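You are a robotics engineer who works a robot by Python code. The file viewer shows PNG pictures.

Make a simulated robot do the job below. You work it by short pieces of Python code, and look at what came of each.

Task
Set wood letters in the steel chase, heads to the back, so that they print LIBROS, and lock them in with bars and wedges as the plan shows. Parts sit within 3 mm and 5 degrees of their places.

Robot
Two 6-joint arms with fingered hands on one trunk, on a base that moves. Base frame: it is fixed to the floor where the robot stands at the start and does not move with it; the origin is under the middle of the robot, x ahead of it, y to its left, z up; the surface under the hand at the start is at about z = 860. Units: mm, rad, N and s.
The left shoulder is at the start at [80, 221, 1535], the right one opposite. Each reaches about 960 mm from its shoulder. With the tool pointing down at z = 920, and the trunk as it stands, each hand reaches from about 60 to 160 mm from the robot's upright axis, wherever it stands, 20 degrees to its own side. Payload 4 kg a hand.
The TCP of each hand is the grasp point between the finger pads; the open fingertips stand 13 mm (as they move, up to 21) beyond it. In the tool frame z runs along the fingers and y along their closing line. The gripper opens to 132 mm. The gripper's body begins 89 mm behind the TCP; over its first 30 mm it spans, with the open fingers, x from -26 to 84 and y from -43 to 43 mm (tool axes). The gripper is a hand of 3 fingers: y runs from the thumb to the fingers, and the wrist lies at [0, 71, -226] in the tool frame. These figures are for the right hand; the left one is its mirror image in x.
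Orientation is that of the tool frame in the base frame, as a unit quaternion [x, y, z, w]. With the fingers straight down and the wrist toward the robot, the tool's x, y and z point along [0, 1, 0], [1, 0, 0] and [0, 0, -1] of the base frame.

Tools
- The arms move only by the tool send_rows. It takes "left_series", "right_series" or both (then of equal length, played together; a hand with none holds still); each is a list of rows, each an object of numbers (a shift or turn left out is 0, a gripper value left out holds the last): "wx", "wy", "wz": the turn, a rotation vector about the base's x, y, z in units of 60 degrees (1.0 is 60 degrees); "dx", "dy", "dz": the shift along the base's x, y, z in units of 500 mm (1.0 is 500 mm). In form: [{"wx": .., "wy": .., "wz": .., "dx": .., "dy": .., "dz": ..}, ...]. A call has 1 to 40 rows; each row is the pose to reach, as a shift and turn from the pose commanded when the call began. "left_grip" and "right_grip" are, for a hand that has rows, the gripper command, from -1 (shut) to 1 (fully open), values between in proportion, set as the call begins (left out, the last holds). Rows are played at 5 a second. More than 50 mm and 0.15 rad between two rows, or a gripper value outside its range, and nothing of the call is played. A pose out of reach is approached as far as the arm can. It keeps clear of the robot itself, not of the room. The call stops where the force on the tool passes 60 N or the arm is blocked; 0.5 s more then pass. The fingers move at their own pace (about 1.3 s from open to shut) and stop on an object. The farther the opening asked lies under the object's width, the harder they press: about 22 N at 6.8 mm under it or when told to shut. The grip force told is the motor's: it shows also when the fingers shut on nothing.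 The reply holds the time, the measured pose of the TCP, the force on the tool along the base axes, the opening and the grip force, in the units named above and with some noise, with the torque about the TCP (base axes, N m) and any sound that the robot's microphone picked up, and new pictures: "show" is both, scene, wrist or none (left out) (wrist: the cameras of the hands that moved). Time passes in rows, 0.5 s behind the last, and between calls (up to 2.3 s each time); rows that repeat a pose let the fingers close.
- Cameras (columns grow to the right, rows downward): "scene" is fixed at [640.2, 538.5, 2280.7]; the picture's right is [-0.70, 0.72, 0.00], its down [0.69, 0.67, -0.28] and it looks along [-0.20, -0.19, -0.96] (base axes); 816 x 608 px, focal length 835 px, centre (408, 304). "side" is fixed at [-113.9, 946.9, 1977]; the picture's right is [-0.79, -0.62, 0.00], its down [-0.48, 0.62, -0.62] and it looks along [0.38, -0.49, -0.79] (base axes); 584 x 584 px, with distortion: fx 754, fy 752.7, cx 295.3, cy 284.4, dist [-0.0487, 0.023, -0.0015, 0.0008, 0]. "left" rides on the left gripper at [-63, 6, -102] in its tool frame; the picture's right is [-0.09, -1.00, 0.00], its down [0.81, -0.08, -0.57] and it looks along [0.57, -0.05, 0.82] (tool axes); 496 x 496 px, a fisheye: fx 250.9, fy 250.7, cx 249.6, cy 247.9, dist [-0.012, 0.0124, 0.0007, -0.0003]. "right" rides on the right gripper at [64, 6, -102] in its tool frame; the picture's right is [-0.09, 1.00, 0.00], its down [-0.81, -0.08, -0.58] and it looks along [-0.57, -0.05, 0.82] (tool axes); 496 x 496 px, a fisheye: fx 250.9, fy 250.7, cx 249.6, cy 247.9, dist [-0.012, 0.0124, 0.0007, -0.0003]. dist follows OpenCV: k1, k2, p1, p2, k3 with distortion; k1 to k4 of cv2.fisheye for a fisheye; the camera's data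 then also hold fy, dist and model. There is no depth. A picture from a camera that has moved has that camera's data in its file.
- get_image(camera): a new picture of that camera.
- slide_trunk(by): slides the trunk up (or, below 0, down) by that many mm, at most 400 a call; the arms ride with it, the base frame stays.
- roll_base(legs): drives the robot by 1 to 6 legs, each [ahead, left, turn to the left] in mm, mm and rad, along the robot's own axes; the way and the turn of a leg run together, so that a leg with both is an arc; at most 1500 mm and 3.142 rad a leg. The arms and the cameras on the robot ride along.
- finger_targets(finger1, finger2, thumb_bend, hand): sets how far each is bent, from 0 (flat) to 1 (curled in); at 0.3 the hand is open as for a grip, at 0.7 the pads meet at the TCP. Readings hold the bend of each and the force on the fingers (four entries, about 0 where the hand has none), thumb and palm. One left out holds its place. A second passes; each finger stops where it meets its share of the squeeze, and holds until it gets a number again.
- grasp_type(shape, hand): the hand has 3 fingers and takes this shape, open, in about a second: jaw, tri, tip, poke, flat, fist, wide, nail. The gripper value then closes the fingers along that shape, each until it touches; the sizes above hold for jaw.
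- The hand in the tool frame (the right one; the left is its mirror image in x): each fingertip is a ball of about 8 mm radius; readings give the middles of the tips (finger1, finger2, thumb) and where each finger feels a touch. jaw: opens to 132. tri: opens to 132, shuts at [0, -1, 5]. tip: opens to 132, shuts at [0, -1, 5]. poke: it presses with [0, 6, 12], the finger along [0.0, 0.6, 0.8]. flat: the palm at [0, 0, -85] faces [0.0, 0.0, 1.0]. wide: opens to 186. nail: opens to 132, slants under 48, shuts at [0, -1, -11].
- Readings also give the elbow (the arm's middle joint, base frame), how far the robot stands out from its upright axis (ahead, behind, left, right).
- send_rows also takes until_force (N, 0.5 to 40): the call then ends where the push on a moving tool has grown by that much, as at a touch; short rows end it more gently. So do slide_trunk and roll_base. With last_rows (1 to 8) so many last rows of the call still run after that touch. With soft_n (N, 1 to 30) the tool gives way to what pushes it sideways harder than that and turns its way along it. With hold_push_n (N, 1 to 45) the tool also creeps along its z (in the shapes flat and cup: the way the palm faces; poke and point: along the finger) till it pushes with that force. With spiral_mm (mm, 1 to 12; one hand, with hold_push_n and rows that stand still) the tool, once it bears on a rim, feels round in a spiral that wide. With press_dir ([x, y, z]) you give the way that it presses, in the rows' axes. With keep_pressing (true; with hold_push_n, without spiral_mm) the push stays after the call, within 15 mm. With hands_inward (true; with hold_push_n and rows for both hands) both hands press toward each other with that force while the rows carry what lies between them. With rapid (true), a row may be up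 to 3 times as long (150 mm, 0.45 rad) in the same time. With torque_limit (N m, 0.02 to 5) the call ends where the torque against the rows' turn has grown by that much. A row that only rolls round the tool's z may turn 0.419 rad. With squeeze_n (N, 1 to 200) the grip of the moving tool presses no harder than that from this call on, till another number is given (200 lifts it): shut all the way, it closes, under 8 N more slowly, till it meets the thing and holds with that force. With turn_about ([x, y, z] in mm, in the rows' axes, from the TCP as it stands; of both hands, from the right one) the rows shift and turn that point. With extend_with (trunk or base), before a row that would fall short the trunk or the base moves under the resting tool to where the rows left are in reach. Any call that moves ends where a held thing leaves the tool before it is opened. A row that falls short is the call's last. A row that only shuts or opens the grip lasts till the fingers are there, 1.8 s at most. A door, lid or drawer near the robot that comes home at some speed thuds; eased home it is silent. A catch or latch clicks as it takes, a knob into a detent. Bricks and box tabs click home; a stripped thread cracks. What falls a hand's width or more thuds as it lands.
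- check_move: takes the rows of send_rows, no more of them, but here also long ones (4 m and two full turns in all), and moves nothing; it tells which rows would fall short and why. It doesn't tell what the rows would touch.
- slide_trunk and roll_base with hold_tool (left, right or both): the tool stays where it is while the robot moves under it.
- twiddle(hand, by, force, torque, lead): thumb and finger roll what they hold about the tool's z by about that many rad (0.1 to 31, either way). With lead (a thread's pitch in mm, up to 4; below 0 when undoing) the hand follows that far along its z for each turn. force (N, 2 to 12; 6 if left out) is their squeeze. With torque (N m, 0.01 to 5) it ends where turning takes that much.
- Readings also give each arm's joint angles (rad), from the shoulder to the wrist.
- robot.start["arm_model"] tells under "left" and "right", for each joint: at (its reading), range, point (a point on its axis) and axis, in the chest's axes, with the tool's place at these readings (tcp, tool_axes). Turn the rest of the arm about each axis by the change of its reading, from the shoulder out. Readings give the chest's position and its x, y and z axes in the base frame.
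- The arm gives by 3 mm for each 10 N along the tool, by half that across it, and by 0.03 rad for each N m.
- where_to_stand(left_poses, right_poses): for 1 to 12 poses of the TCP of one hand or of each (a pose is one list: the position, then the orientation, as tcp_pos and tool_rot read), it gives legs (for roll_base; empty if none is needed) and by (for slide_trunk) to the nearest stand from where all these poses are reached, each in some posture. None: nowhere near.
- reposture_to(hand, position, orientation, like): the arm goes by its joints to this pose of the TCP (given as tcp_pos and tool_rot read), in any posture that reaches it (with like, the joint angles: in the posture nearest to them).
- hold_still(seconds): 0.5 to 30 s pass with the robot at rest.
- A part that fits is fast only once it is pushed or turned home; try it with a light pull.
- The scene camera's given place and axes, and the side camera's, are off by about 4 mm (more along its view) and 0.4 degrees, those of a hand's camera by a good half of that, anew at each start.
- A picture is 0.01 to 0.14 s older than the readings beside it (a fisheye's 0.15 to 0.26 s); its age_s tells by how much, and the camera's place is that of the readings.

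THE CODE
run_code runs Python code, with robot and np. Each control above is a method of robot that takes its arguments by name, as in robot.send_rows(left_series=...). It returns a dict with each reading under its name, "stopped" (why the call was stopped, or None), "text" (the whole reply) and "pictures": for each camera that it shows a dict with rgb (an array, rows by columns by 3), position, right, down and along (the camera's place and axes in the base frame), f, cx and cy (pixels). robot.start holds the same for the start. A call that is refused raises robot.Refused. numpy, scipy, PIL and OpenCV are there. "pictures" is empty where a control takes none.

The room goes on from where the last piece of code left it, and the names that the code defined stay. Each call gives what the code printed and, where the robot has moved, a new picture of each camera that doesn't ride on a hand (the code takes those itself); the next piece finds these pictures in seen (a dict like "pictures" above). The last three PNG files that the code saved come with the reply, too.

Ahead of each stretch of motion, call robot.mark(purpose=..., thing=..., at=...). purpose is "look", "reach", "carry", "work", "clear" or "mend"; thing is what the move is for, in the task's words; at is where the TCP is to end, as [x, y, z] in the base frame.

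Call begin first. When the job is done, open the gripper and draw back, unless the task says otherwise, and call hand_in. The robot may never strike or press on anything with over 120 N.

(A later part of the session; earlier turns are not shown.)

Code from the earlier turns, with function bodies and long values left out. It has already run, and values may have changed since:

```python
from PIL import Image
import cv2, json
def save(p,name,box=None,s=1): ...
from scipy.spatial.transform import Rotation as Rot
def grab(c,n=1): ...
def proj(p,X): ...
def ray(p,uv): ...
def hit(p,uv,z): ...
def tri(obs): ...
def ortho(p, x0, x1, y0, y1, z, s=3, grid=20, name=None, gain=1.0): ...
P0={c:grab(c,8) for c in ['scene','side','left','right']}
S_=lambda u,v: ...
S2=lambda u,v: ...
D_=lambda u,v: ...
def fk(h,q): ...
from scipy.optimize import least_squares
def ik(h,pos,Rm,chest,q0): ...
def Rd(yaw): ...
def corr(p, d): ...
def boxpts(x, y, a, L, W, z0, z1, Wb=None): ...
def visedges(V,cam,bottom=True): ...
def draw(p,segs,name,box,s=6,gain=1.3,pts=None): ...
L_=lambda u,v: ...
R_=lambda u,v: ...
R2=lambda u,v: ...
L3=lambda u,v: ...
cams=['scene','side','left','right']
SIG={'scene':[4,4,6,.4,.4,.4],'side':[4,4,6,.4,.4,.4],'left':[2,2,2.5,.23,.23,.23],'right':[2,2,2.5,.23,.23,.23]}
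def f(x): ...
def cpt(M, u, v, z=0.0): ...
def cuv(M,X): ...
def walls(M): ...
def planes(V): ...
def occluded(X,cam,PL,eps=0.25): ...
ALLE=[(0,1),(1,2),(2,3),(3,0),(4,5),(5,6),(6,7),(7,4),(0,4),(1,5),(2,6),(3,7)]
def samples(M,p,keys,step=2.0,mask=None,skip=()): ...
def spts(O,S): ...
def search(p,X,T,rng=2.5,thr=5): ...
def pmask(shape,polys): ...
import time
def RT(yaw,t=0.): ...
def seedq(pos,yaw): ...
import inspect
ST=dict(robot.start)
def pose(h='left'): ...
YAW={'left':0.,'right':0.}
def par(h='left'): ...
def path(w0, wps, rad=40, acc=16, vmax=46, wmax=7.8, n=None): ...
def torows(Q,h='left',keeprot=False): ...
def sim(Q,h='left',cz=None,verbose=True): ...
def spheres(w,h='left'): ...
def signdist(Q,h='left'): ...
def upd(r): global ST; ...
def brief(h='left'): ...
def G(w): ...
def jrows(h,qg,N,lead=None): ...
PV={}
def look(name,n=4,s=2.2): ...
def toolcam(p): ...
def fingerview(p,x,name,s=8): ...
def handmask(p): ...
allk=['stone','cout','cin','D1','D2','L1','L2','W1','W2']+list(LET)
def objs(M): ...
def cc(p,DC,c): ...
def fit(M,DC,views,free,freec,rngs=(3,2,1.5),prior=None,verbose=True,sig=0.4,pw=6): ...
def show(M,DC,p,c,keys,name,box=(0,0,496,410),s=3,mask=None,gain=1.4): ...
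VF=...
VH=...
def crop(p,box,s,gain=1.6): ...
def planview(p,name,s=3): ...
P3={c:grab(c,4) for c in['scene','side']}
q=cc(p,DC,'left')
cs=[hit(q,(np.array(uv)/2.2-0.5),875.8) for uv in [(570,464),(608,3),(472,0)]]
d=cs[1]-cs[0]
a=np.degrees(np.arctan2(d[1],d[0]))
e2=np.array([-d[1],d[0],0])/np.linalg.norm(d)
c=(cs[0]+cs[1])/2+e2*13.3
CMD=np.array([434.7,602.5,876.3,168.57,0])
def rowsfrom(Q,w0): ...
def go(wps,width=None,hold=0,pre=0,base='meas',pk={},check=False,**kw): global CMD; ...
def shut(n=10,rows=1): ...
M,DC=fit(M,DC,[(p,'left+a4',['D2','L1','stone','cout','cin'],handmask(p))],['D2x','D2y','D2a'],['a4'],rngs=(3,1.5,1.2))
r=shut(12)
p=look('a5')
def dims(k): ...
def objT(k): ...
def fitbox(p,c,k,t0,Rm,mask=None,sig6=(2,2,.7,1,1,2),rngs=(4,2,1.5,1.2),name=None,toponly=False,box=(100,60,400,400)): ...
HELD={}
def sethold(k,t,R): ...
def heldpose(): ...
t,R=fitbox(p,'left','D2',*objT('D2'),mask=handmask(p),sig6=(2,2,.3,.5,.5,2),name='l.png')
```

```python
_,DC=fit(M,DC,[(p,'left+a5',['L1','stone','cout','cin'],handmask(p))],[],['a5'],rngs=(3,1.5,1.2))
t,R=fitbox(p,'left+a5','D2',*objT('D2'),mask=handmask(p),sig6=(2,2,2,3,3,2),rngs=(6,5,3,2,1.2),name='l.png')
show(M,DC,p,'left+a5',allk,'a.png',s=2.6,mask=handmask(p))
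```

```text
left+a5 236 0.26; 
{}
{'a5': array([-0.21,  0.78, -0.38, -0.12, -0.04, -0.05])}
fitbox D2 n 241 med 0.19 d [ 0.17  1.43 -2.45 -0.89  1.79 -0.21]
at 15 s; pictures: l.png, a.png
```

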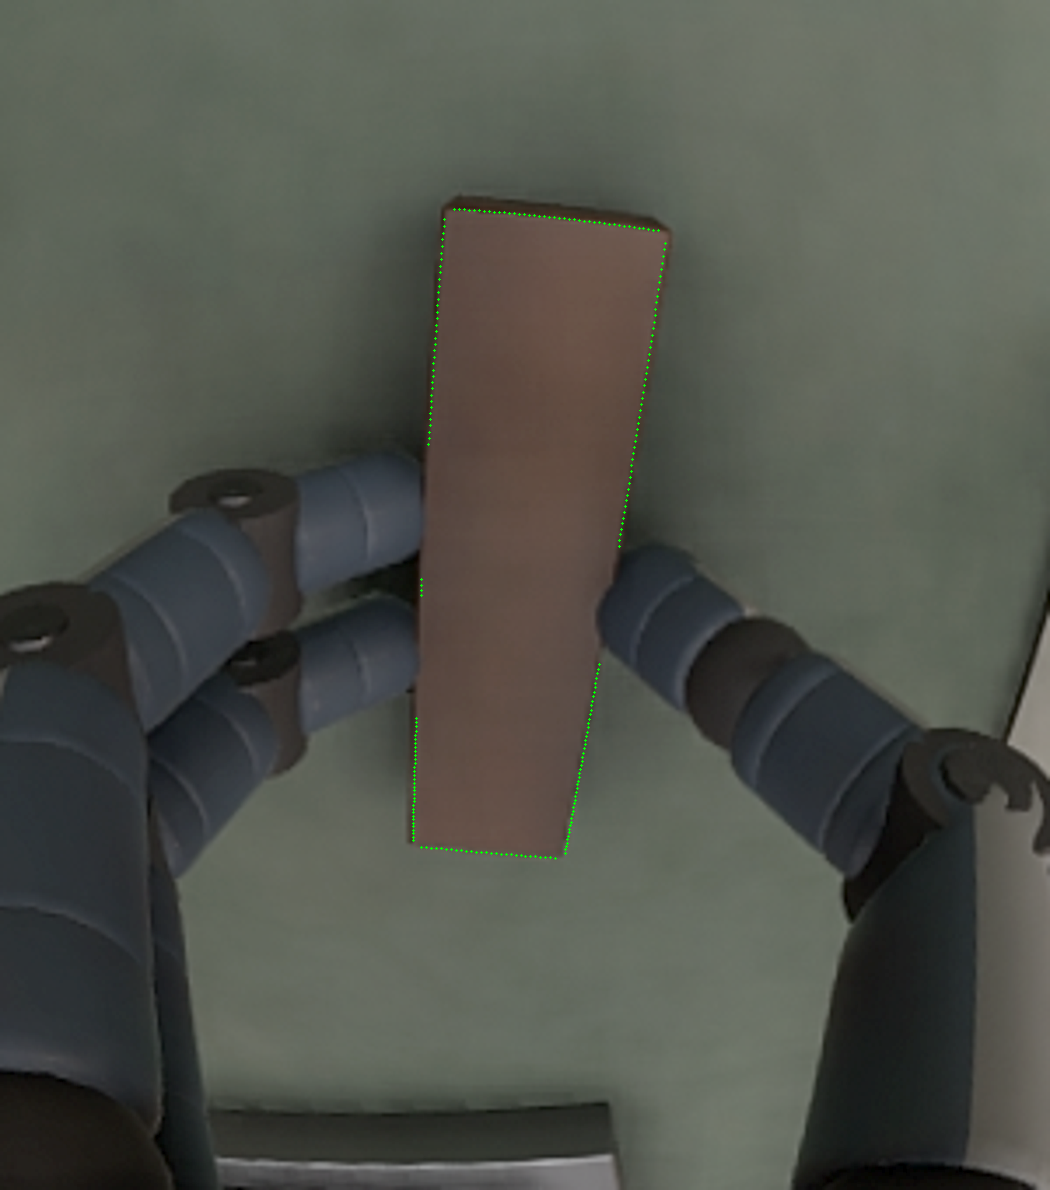

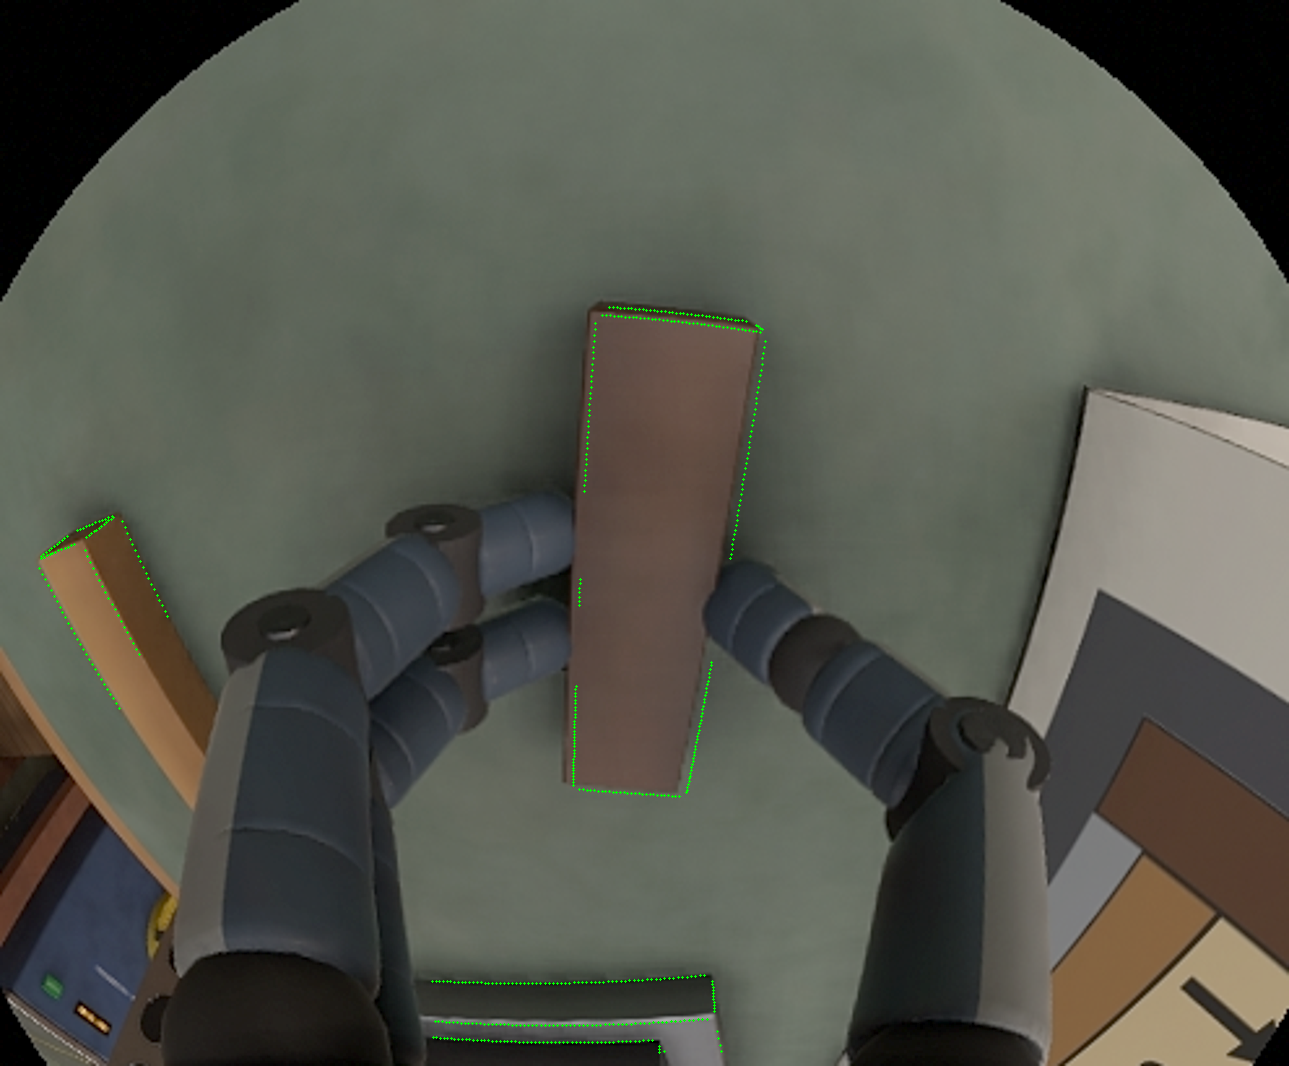

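```python
print(ST['text'])
def getov(M,ov): return {**M,**{k:(M[v] if isinstance(v,str) else v) for k,v in ov.items()}}
src=inspect.getsource if False else None
def fit(M,DC,views,free,freec,rngs=(3,2,1.5),prior=None,verbose=True,sig=0.4,pw=6):
    M=dict(M);DC={k:np.array(v) for k,v in DC.items()};prior=prior or {}
    for vw in views:
        for k in vw[1].split('+'):
            DC.setdefault(k,np.zeros(6));SIG.setdefault(k,[.4,.4,.4,.08,.08,.08])
    for rng in rngs:
        data=[]
        for vw in views:
            p,c,keys,mask=vw[:4];ov=vw[4] if len(vw)>4 else {}
            q=cc(p,DC,c);Mv=getov(M,ov);S=samples(Mv,q,keys,mask=mask)
            if not S: continue
            X,T=spts(objs(Mv),S);m,n,ok=search(q,X,T,rng if p.get('model')=='fisheye' else min(rng,2),thr=4);S=[s for s,o in zip(S,ok) if o]
            if not S: continue
            kl=sorted(set(s[0] for s in S));ia=np.array([kl.index(s[0])*8+s[1] for s in S]);ib=np.array([kl.index(s[0])*8+s[2] for s in S]);t=np.array([s[3] for s in S])[:,None]
            data.append((p,c,kl,ia,ib,t,m[ok],n[ok],ov))
        def unpack(x):
            M2=dict(M);M2.update(zip(free,x[:len(free)]));D2=dict(DC)
            for i,c in enumerate(freec): D2[c]=x[len(free)+6*i:len(free)+6*i+6]
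            return M2,D2
        def f(x):
            M2,D2=unpack(x);O0=objs(M2);r=[]
            for p,c,kl,ia,ib,t,m,n,ov in data:
                O=objs(getov(M2,ov)) if ov else O0
                V=np.concatenate([O[k] for k in kl]);X=V[ia]+(V[ib]-V[ia])*t
                e=((proj(cc(p,D2,c),X)-m)*n).sum(1)/sig
                r.append(np.sign(e)*np.sqrt(2*np.log1p(e*e/2)))
            r+=[pw*D2[c]/SIG[c] for c in freec]
            r.append(np.array([pw*(M2[k]-v[0])/v[1] for k,v in prior.items()]+[0.]))
            r.append((x-x0)*0.05)
            return np.concatenate(r)
        x0=np.r_[[M[k] for k in free],np.concatenate([DC[c] for c in freec]) if freec else []]
        s=least_squares(f,x0,max_nfev=12,x_scale='jac');M,DC=unpack(s.x)
    if verbose:
        i=0
        for d in data: n=len(d[3]);print(d[1],n,'%.2f'%(np.median(np.abs(s.fun[i:i+n]))*sig),end='; ');i+=n
        print();print({k:round(float(M[k]),2) for k in free});print({c:DC[c] for c in freec})
    return M,DC
M.update(e0x=434.72,e0y=602.53,e0a=78.57,e1x=M['D2x'],e1y=M['D2y'],e1a=M['D2a'],e2x=434.4,e2y=662.8,e2a=82.4)
o0=dict(D2x='e0x',D2y='e0y',D2a='e0a');o1=dict(D2x='e1x',D2y='e1y',D2a='e1a');o2=dict(D2x='e2x',D2y='e2y',D2a='e2a')
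base=['stone','cout','cin','D2','L1']
VA=[v+(o0,) for v in VF+VH]+[(PV['a4'],'left+a4',base,handmask(PV['a4']),o1),(PV['a5'],'left+a5',base,handmask(PV['a5']),o2)]
geo=['zt','hs','hc','hb','cx','cy','ca','CW','CH','ct','sm','smu','su','sv','DL','DW','LL','LW']
fr=geo+['e%d%s'%(i,c) for i in range(3) for c in 'xya']+[k+c for k in['D1','L1','L2'] for c in 'xya']
t0=time.time();Mb,DCb=fit(M,DC,VA,fr,cams+['a0','a1','a2','a4','a5'],rngs=(3,1.5,1.2),prior={'zt':(860,3)});print(time.time()-t0)
show(getov(Mb,o2),DCb,PV['a5'],'left+a5',allk,'a.png',s=2.6,mask=handmask(p))
```

```text
time: 14.5
left_tcp_pos: [435.2, 662.7, 877.6]
left_tool_rot: [-0.662, 0.75, 0.001, 0.003]
left_wrist_force: [0.8, 1.4, 0.2]
left_mean force: [-0.1, 0.09, 0.27]
left_wrist_torque: [-0.02, -0.01, 0.02]
left_gripper_width: 24.1
left_grip_force: 12.2
left_shape: jaw
left_bend: [0.63, 0.63, 0.63]
left_finger forces: [5.9, 5.9, 0.0, 0.1, 11.8, 0.0]
left_fingertips: [[-12.1, 20.0, 5.3], [12.0, 20.6, 5.3], [-0.5, -18.8, 3.1]]
left_touch: [[-11.3, 13.8, 4.3], [11.7, 13.6, 5.4], [-0.6, -13.1, 3.2]]
left_joint angles: [1.007, 0.473, 0.0, 0.869, 0.709, -1.11, 1.758]
left_elbow: [187.4, 393.4, 1219.9]
right_tcp_pos: [376.4, -501.6, 1150.9]
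right_tool_rot: [0.81, 0.347, 0.188, 0.433]
right_wrist_force: [-0.5, -0.5, 0.3]
right_mean force: [0.08, -0.21, 0.07]
right_wrist_torque: [0.0, 0.02, 0.04]
right_gripper_width: 131.8
right_grip_force: 0.0
right_shape: jaw
right_bend: [0.3, 0.3, 0.3]
right_finger forces: [0.0, 0.0, 0.1, 0.0, 0.1, 0.0]
right_fingertips: [[11.7, 73.6, 5.2], [-11.9, 74.0, 5.0], [0.3, -75.4, 4.1]]
right_joint angles: [0.766, -0.199, 0.0, 2.417, 0.009, -1.932, -0.003]
right_elbow: [52.4, -198.3, 1160.3]
left joints allow a turn about the tool's z of: [0.698, -0.873]
trunk travel left (down, up): [-788.0, 52.0]
robot x, y, heading: [1.4, 2.2, -0.0]
stands out: [499.0, 290.0, 751.0, 553.0]
chest position: [3.0, 2.2, 1535.7]
chest axes: [[1.0, 0.0, -0.0015], [0.0, 1.0, -0.001], [0.0015, 0.001, 1.0]]
side 1821 0.15; scene 1634 0.12; scene 201 0.09; side 132 0.08; right 1312 0.21; left+a0 433 0.20; left+a1 1209 0.19; left+a2 738 0.19; left+a4 549 0.20; left+a5 427 0.24; 
{'zt': 860.24, 'hs': 20.13, 'hc': 15.74, 'hb': 15.4, 'cx': 379.83, 'cy': 308.56, 'ca': 6.66, 'CW': 252.59, 'CH': 105.12, 'ct': 17.64, 'sm': 23.89, 'smu': 20.12, 'su': 0.05, 'sv': -0.27, 'DL': 103.44, 'DW': 26.54, 'LL': 181.64, 'LW': 22.41, 'e0x': 434.69, 'e0y': 602.78, 'e0a': 78.57, 'e1x': 435.55, 'e1y': 662.98, 'e1a': 82.75, 'e2x': 434.36, 'e2y': 663.85, 'e2a': 82.31, 'D1x': 776.55, 'D1y': 160.84, 'D1a': 106.67, 'L1x': 302.95, 'L1y': 596.0, 'L1a': 96.81, 'L2x': 535.35, 'L2y': -126.55, 'L2a': 6.85}
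{'scene': array([-0.69, -1.21, -1.24,  0.46, -0.02,  0.46]), 'side': array([0.59, 0.21, 0.09, 0.01, 0.05, 0.1 ]), 'left': array([ 1.64,  0.35, -2.12,  0.12, -0.21,  0.  ]), 'right': array([ 0.16, -1.5 ,  0.62,  0.14, -0.06,  0.24]), 'a0': array([ 0.06, -0.  ,  0.2 ,  0.02, -0.03,  0.  ]), 'a1': array([ 0.22, -0.02, -0.12,  0.01,  0.03,  0.01]), 'a2': array([-0.22, -0.23,  0.13,  0.04, -0.02,  0.01]), 'a4': array([ 0.19, -0.41,  0.09,  0.04,  0.03,  0.02]), 'a5': array([-0.18,  0.68, -0.35, -0.1 , -0.03, -0.04])}
39.313881635665894
at 15 s; pictures: a.png
```

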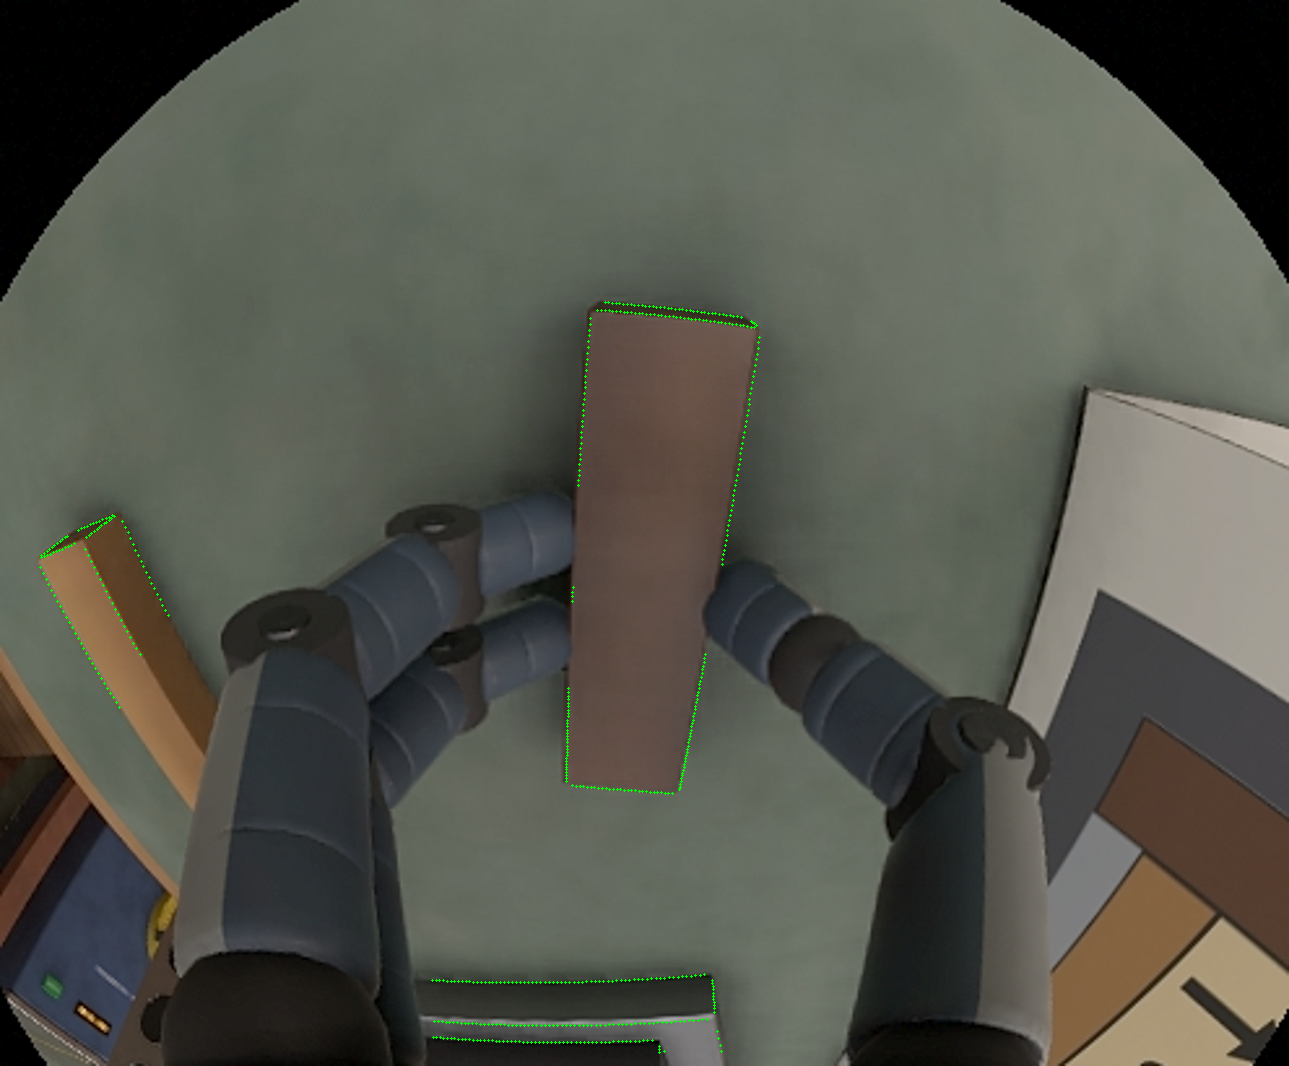

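```python
M,DC=Mb,DCb
def Bm(q):
    B=np.stack([q['right'],q['down'],q['along']],1);U,_,Vt=np.linalg.svd(B);return U@Vt
Ts=[];Rs=[]
for n_,p_ in PV.items():
    st=p_['st'];R=Rot.from_quat(st['left_tool_rot']).as_matrix();Ts.append(R.T@(p_['position']-st['left_tcp_pos']));Rs.append(R.T@Bm(p_))
CT=np.mean(Ts,0);CR=Rot.from_matrix(np.array(Rs)).mean().as_matrix();print(CT,np.std(Ts,0))
def toolpose(name):
    q=corr(PV[name],DC.get(name,np.zeros(6)));R=Bm(q)@CR.T
    return q['position']-R@CT,R
def fix(name):
    t,R=toolpose(name);ST['left_tcp_pos']=list(t);ST['left_tool_rot']=list(Rot.from_matrix(R).as_quat());print('fixed pose',par())
fix('a5')
M.update(D2x=M['e2x'],D2y=M['e2y'],D2a=M['e2a']);sethold('D2',*objT('D2'))
def target(u,v,zb,a_rel):
    # tool pose that puts the held part's middle at chase (u,v), its foot zb over the stone, its axis a_rel deg from the chase's back direction
    H=dims(HELD['k'])[2];c=cpt(M,u,v,M['zt']+M['hs']+zb+H)
    t,R=heldpose();w=par();a=np.degrees(np.arctan2(R[1,0],R[0,0]));da=(M['ca']+a_rel-a+180)%360-180
    yaw=w[3]+da;return np.r_[c-RT(yaw,0)@HELD['t'],yaw,0]
T=target(43.5,M['CH']/2,15.8+5,0);print(T)
w=par()
robot.mark(purpose='carry',thing='dark bar (left)',at=target(43.5,M['CH']/2,0,0)[:3].round().tolist())
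r=go([(w[0],w[1],935,w[3],0,25,35),(T[0],T[1],938,T[3],0,46,16),(*T,12)],check=True)
p=look('a6')
M,DC=fit(M,DC,[(p,'left+a6',['stone','cout','cin','L1'],handmask(p))],[],['a6'],rngs=(3,1.5,1.2))
```

```text
[ -62.63    6.83 -101.52] [0.5  0.2  1.27]
fixed pose [435.17 662.21 876.19 172.98  -0.06]
in hand [-1.54  1.01  0.55] axis yaw in tool -179.33 up [-0.003, -0.001, -1.0]
[368.83 389.6  917.12  97.33   0.  ]
left 16 rows; ik err max 2.4, q6 -2.01..-1.12, elbow min 0.88, |q7| max 1.87, max dq 0.12
sign 17.2
left hand would fall short: row 14 (row 14: joint 5 at its end (1 is at the shoulder); short by 8.0 mm and 0.035 rad; another posture of the arm reaches the last pose; with extend_with the robot looks for a place from which the rows are in reach)
left fingertips at the last pose, as now bent (base frame): [[378.0, 410.0, 912.0], [354.0, 408.0, 912.0], [371.0, 370.0, 914.0]]
Traceback (most recent call last):
  File "code29", line 24, in <module>
    r=go([(w[0],w[1],935,w[3],0,25,35),(T[0],T[1],938,T[3],0,46,16),(*T,12)],check=True)
  File "code25", line 24, in go
    ck=robot.check_move(left_series=rows)['text'];print(ck);assert 'every row is in reach' in ck
                                                                   ^^^^^^^^^^^^^^^^^^^^^^^^^^^^^
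AssertionError
at 15 s; pictures: scene, side
```

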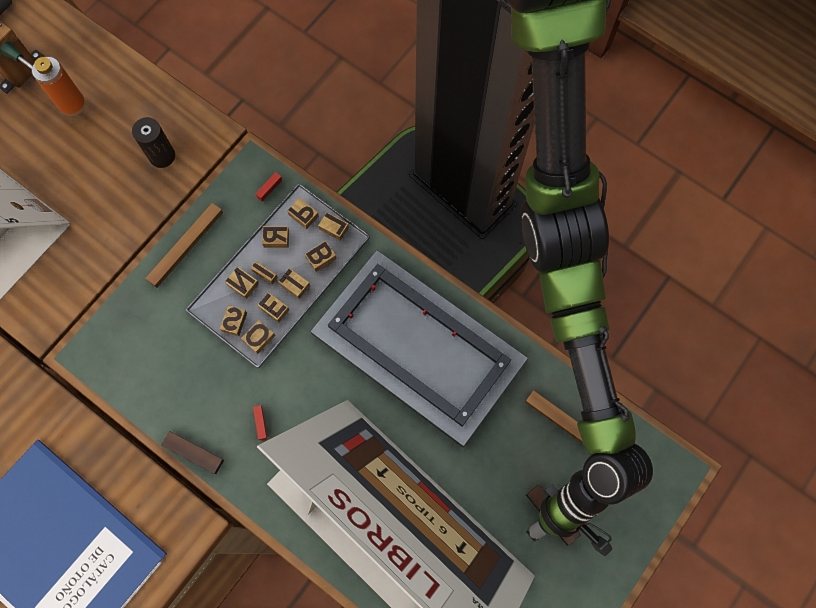

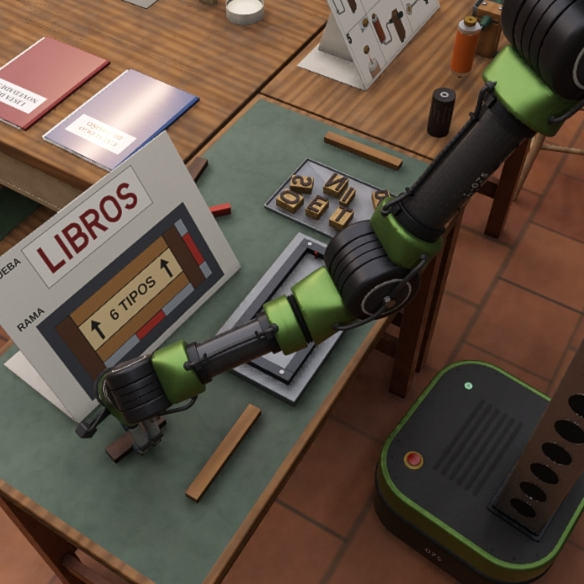

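```python
for (n_,p_),t_,R_ in zip(PV.items(),Ts,Rs): print(n_,t_,np.degrees(Rot.from_matrix(R_@CR.T).as_rotvec()),p_['age_s'])
st=robot.start;p_=P0['left'];R=Rot.from_quat(st['left_tool_rot']).as_matrix();print(R.T@(p_['position']-st['left_tcp_pos']),np.degrees(Rot.from_matrix(R.T@Bm(p_)@CR.T).as_rotvec()))
p2=grab('left',1);print(p2['position'],PV['a5']['position'],p2['along'].round(4).tolist(),PV['a5']['along'].round(4).tolist())
```

```text
a1 [ -62.29    6.63 -102.49] [ 0.15 -0.1   0.07] 0.164
a2 [ -63.16    6.95 -101.01] [-0.09 -0.04 -0.05] 0.171
a3 [ -63.07    6.78 -102.56] [0.08 0.19 0.06] 0.186
a4 [ -61.85    7.15 -102.3 ] [-0.1  -0.12  0.02] 0.167
a5 [-62.81   6.63 -99.25] [-0.04  0.07 -0.1 ] 0.168
[ -62.96    7.02 -102.18] [-0.03 -0.01 -0.08]
[436.1 725.3 977.2] [436.1 725.3 977.2] [-0.0143, -0.5702, -0.8214] [-0.0143, -0.5702, -0.8214]
at 15 s; pictures: none, as the robot has not moved
```

```python
CT=np.array([-62.9,6.8,-102.1])
for i in range(2):
    r=upd(robot.hold_still(seconds=0.5));p2=grab('left',1);R=Bm(p2)@CR.T
    print(r['time'],r['left_tcp_pos'],r['left_tool_rot'],r['chest position'],'from cam',p2['position']-R@CT,'img diff',np.abs(p2['rgb'].astype(float)-PV['a5']['rgb']).mean())
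SIG['tmp']=[5,5,5,1,1,1];D=dict(DC);D['tmp']=np.zeros(6)
for nm,ov in [('a1',o0),('a2',o0),('a4',o1),('a5',o2)]:
    D['tmp']=np.zeros(6)
    _,D=fit(M,D,[(PV[nm],'left+tmp',base,handmask(PV[nm]),ov)],[],['tmp'],rngs=(3,1.5,1.2),verbose=False)
    q=corr(PV[nm],D['tmp']);R=Bm(q)@CR.T;q0=PV[nm]
    print(nm,'vision',q['position']-R@CT,'picture',q0['position']-Bm(q0)@CR.T@CT,'reply',PV[nm]['st']['left_tcp_pos'])
```

```text
15.0 [435.1, 662.7, 877.8] [-0.662, 0.75, 0.001, 0.003] [2.9, 2.1, 1535.7] from cam [435.31 662.5  875.01] img diff 1.0017735973812
15.6 [435.2, 662.8, 877.8] [-0.662, 0.75, 0.001, 0.003] [2.9, 2.1, 1535.7] from cam [435.31 662.6  875.01] img diff 0.9511562933576136
a1 vision [418.11 318.77 986.89] picture [417.83 319.01 986.69] reply [418.1, 319.5, 986.4]
a2 vision [435.68 605.67 924.98] picture [435.92 605.48 925.46] reply [436.1, 605.1, 926.6]
a4 vision [436.59 663.6  895.04] picture [436.33 663.15 895.66] reply [437.0, 663.9, 895.6]
a5 vision [435.11 661.94 875.81] picture [435.39 662.48 874.83] reply [435.2, 662.7, 877.6]
at 16 s; pictures: scene, side
```

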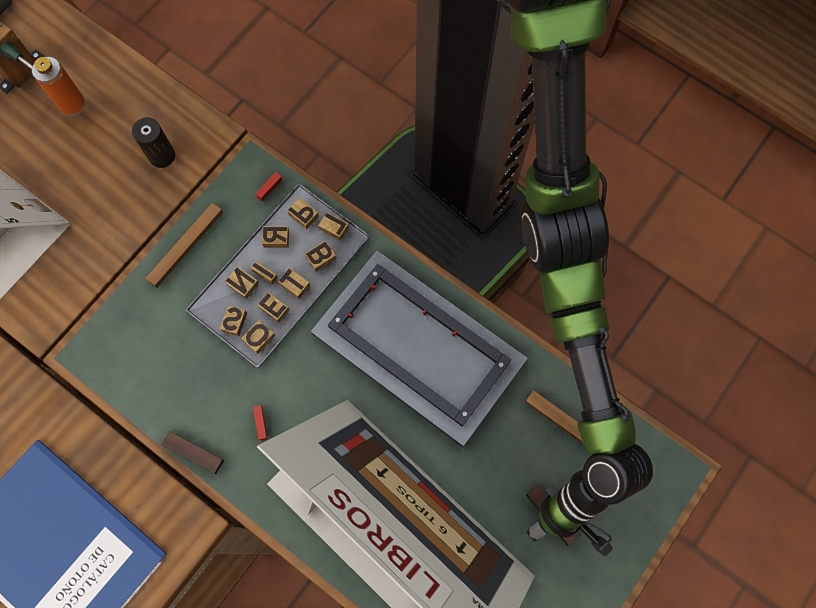

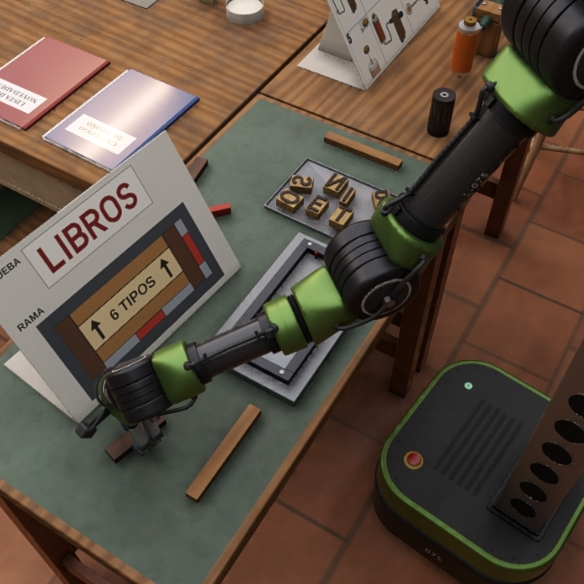

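```python
EST=[None,None]
_pose=pose
def pose(h='left'):
    if h=='left' and EST[0] is not None: return EST[0].copy(),EST[1].copy()
    return _pose(h)
def rawpar():
    e=list(EST);EST[0]=None;w=par();EST[:]=e;return w
def fix(name):
    EST[:]=toolpose(name);print('pose by vision',par())
def brief(h='left'):
    print('t',ST['time'],'stop:',ST['stopped'],'| read',rawpar(),'F',ST.get('left_wrist_force'),'T',ST[h+'_wrist_torque'],'w',ST[h+'_gripper_width'],'gf',ST[h+'_grip_force'],'tips',ST[h+'_fingertips'],'ff',ST[h+'_finger forces'],'chest z',ST['chest position'][2])
    ex=[l for l in ST['text'].split('\n') if l.startswith(('left_touch','left_mean')) or not l.startswith(('left','right','time','trunk','robot x','stands','chest'))]
    if ex: print('  ',ex)
def go(wps,width=None,hold=0,pre=0,pk={},check=False,**kw):
    w0=par();Q=path(w0,wps,**pk)
    if hold: Q=np.vstack([Q]+[Q[-1:]]*hold)
    if pre: Q=np.vstack([w0[None]]*pre+[Q])
    assert len(Q)<=40,len(Q)
    rows=torows(Q)
    if check:
        o=sim(Q);sd_=signdist(Q);print('sign',round(sd_,1));assert sd_>8
        if o[:,7].max()>0.5 or o[:,5].min()<-1.99:
            ck=robot.check_move(left_series=rows)['text'];print(ck);assert 'every row is in reach' in ck
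    if width is not None: kw['left_grip']=G(width)
    r=upd(robot.send_rows(left_series=rows,**kw))
    k=np.argmin(np.linalg.norm(Q[:,:3]-_pose()[0],axis=1)) if r['stopped'] else -1
    YAW['left']=Q[k][3]
    EST[:]=_pose() if r['stopped'] else (Q[-1][:3].copy(),RT(*Q[-1][3:5]))
    brief();print('   rows',len(Q),'read-target',rawpar()-Q[-1]);return r
def locate(name,keys,free=(),rngs=(3,1.5,1.2),mask=None,ov={},verbose=True):
    global M,DC
    p=PV[name];SIG[name]=[.7,.7,.7,.1,.1,.1];m=handmask(p)
    if mask is not None: m=m|mask
    M,DC=fit(M,DC,[(p,'left+'+name,keys,m,ov)],list(free),[name],rngs=rngs,pw=4,verbose=verbose);fix(name)
def heldmask(p,grow=5):
    t,R=heldpose();L,W,H,Wb=dims(HELD['k']);V=t+boxpts(0,0,0,L,W,-H,0,Wb)@R.T
    X=np.concatenate([V[i]+(V[j]-V[i])*np.linspace(0,1,8)[:,None] for i,j in ALLE]);uv=proj(cc(p,DC,'left'),X)
    m=np.zeros((496,496),np.uint8);cv2.fillConvexPoly(m,cv2.convexHull(uv.astype(np.int32)),1)
    return cv2.dilate(m,np.ones((2*grow+1,)*2,np.uint8))>0
locate('a5',base,['D2x','D2y','D2a']);sethold('D2',*objT('D2'))
T=target(43.5,M['CH']/2,15.8+5,0);print(T)
w=par()
robot.mark(purpose='carry',thing='dark bar (left)',at=target(43.5,M['CH']/2,0,0)[:3].round().tolist())
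r=go([(w[0],w[1],930,w[3],0,25,35),(T[0],T[1],926,T[3],0,46,9),(*T,9)],check=True)
p=look('a6')
locate('a6',['stone','cout','cin','L1'],mask=heldmask(p))
t,R=fitbox(p,'left+a6','D2',*heldpose(),mask=handmask(p),sig6=(1.5,1.5,.5,1,1,2),name='a.png',toponly=True);sethold('D2',t,R)
print('bar uv',cuv(M,t),'want v',M['CH']/2,'foot',t[2]-M['hb']-M['zt']-M['hs'],'yaw',np.degrees(np.arctan2(R[1,0],R[0,0]))-M['ca'])
show(M,DC,p,'left+a6',['stone','cout','cin','L1'],'l.png',s=2.6,mask=handmask(p)|heldmask(p))
```

```text
left+a5 432 0.18; 
{'D2x': 434.1, 'D2y': 663.64, 'D2a': 82.31}
{'a5': array([-0.44,  1.  , -0.39, -0.07, -0.03, -0.04])}
pose by vision [434.85 661.77 875.79 172.98  -0.06]
in hand [-1.77  0.98  0.16] axis yaw in tool -179.34 up [-0.003, -0.001, -1.0]
[368.6  389.61 916.72  97.32   0.  ]
left 15 rows; ik err max 0.0, q6 -1.99..-1.12, elbow min 0.88, |q7| max 1.85, max dq 0.12
sign 17.5
every row is in reach
left fingertips at the last pose, as now bent (base frame): [[378.0, 411.0, 912.0], [354.0, 408.0, 912.0], [371.0, 371.0, 914.0]]
t 19.6 stop: None | read [368.   388.3  917.8   97.34   0.01] F [0.4, -0.8, 0.1] T [0.02, 0.01, -0.02] w 22.6 gf 11.5 tips [[-12.5, 18.8, 4.7], [11.7, 18.7, 4.2], [0.7, -20.2, 4.4]] ff [5.3, 5.5, 0.1, 0.0, 10.8, 0.0] chest z 1534.3
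   ['left_touch: [[-10.4, 12.9, 5.1], [12.2, 14.2, 4.6], [0.5, -13.3, 3.5]]']
   rows 15 read-target [-0.6  -1.31  1.08  0.02  0.01]
left+a6 657 0.24; 
{}
{'a6': array([-0.19,  2.03, -0.74, -0.01, -0.06,  0.05])}
pose by vision [367.1  388.26 917.92  97.26   0.05]
fitbox D2 n 240 med 0.22 d [ 0.1  -0.2   0.53 -0.15 -1.37  0.27]
in hand [-1.87  0.78 -0.38] axis yaw in tool -179.60 up [0.021, 0.002, -1.0]
bar uv [44.86 54.1 ] want v 52.56030287742989 foot 22.52121131754582 yaw 0.19805897709498144
at 20 s; pictures: scene, side, a.png, l.png
```

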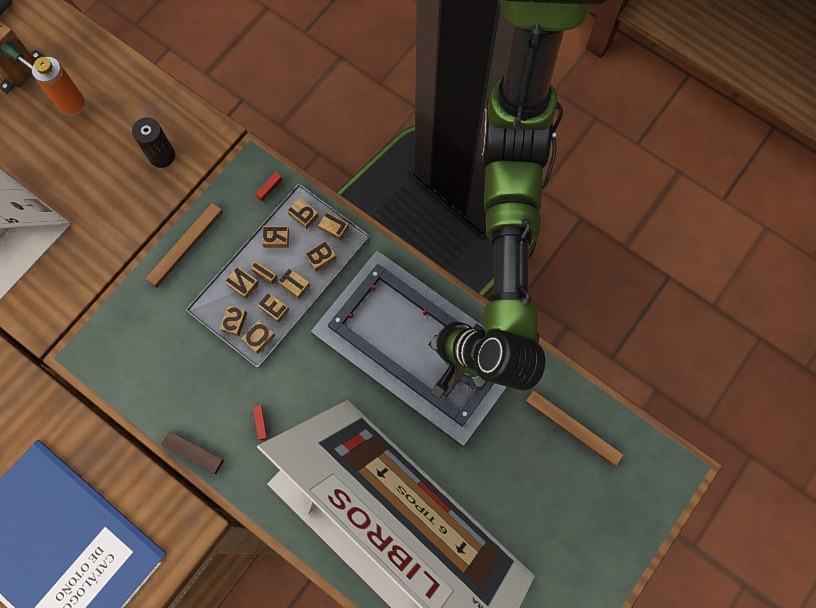

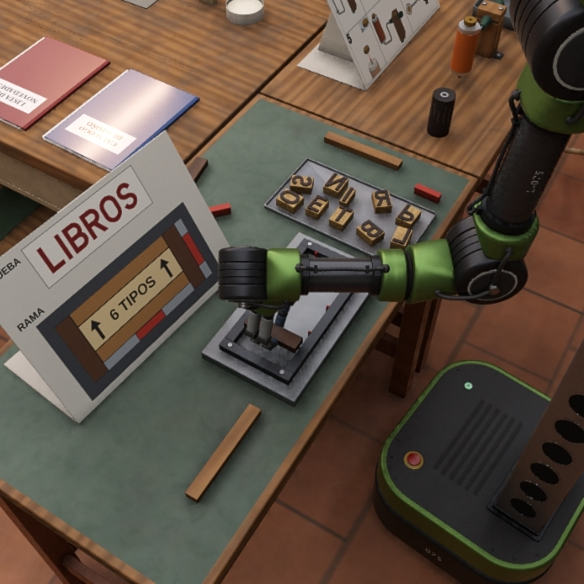

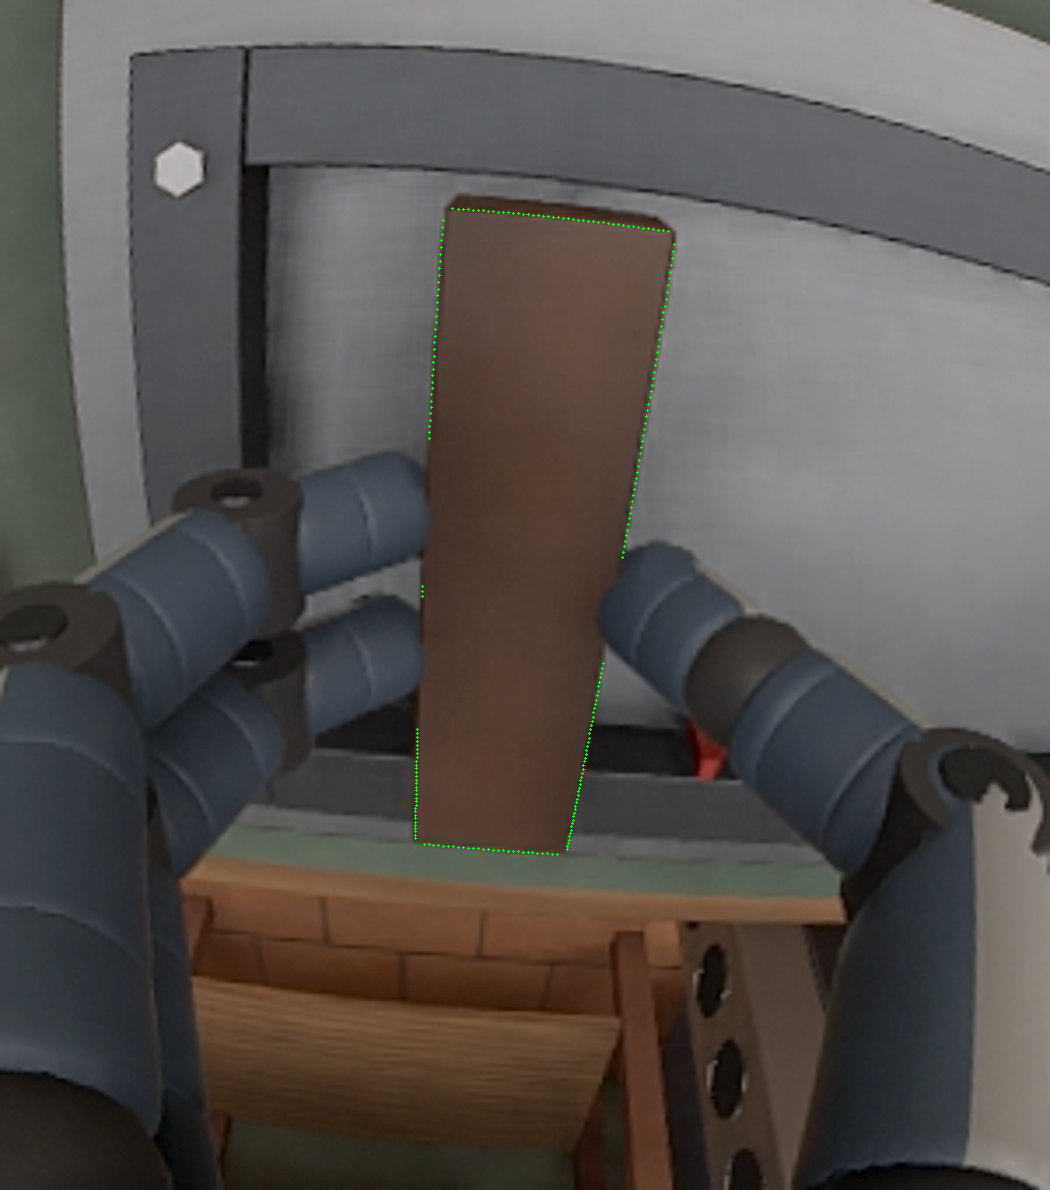

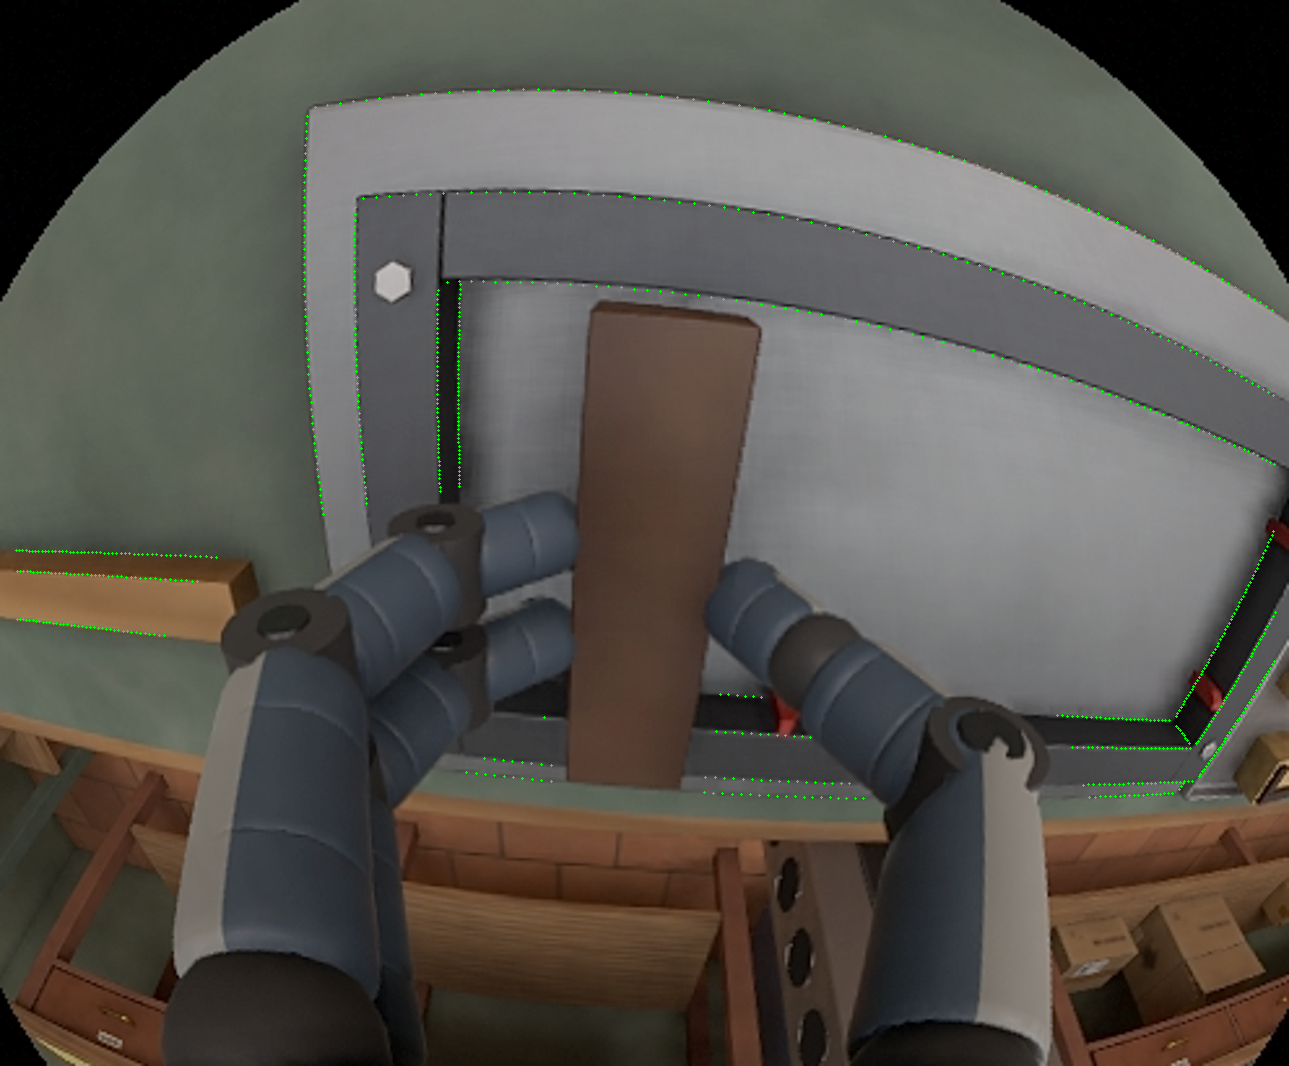

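```python
T=target(43.8,M['CH']/2-0.05,0,0);print(T)
robot.mark(purpose='carry',thing='dark bar (left)',at=T[:3].round().tolist())
r=go([(T[0],T[1],915,T[3],0,3,1),(T[0],T[1],T[2]-0.8,T[3],0,5)],until_force=3)
p=look('a7')
locate('a7',['stone','cout','cin','L1'],mask=heldmask(p))
t,R=fitbox(p,'left+a7','D2',*heldpose(),mask=handmask(p),sig6=(1.5,1.5,.5,1,1,2),name='l.png',toponly=True)
print('bar uv',cuv(M,t),'foot',t[2]-M['hb']-M['zt']-M['hs'],'yaw',np.degrees(np.arctan2(R[1,0],R[0,0]))-M['ca'])
```

```text
[368.56 389.5  895.39  97.06   0.  ]
t 21.6 stop: stopped in row 6 (left hand): the force on the tool changed by as much as was asked; the commanded pose now lies on the row's line, as far along as the tool got | read [370.8  390.9  896.7   97.     0.22] F [0.7, -0.8, 1.3] T [-0.03, 0.04, 0.01] w 23.1 gf 11.7 tips [[-12.5, 18.8, 4.7], [11.7, 18.7, 4.2], [0.7, -20.2, 4.4]] ff [5.5, 5.7, 0.0, 0.0, 11.4, 0.1] chest z 1534.3
   ['left_touch: [[-10.8, 14.1, 4.5], [11.6, 14.2, 5.3], [-0.3, -14.2, 4.3]]', "stopped in row 6 (left hand): the force on the tool changed by as much as was asked; the commanded pose now lies on the row's line, as far along as the tool got"]
   rows 6 read-target [ 2.24  1.4   2.11 -0.06  0.22]
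left+a7 595 0.21; 
{}
{'a7': array([-0.34,  0.88,  0.83,  0.09, -0.05, -0.08])}
pose by vision [368.98 390.06 896.73  96.75   0.34]
fitbox D2 n 245 med 0.21 d [ 0.22 -0.    0.58  0.24  0.8  -0.02]
bar uv [43.32 51.82] foot 1.9372118204485815 yaw -0.32709522227259846
at 22 s; pictures: scene, side, l.png
```

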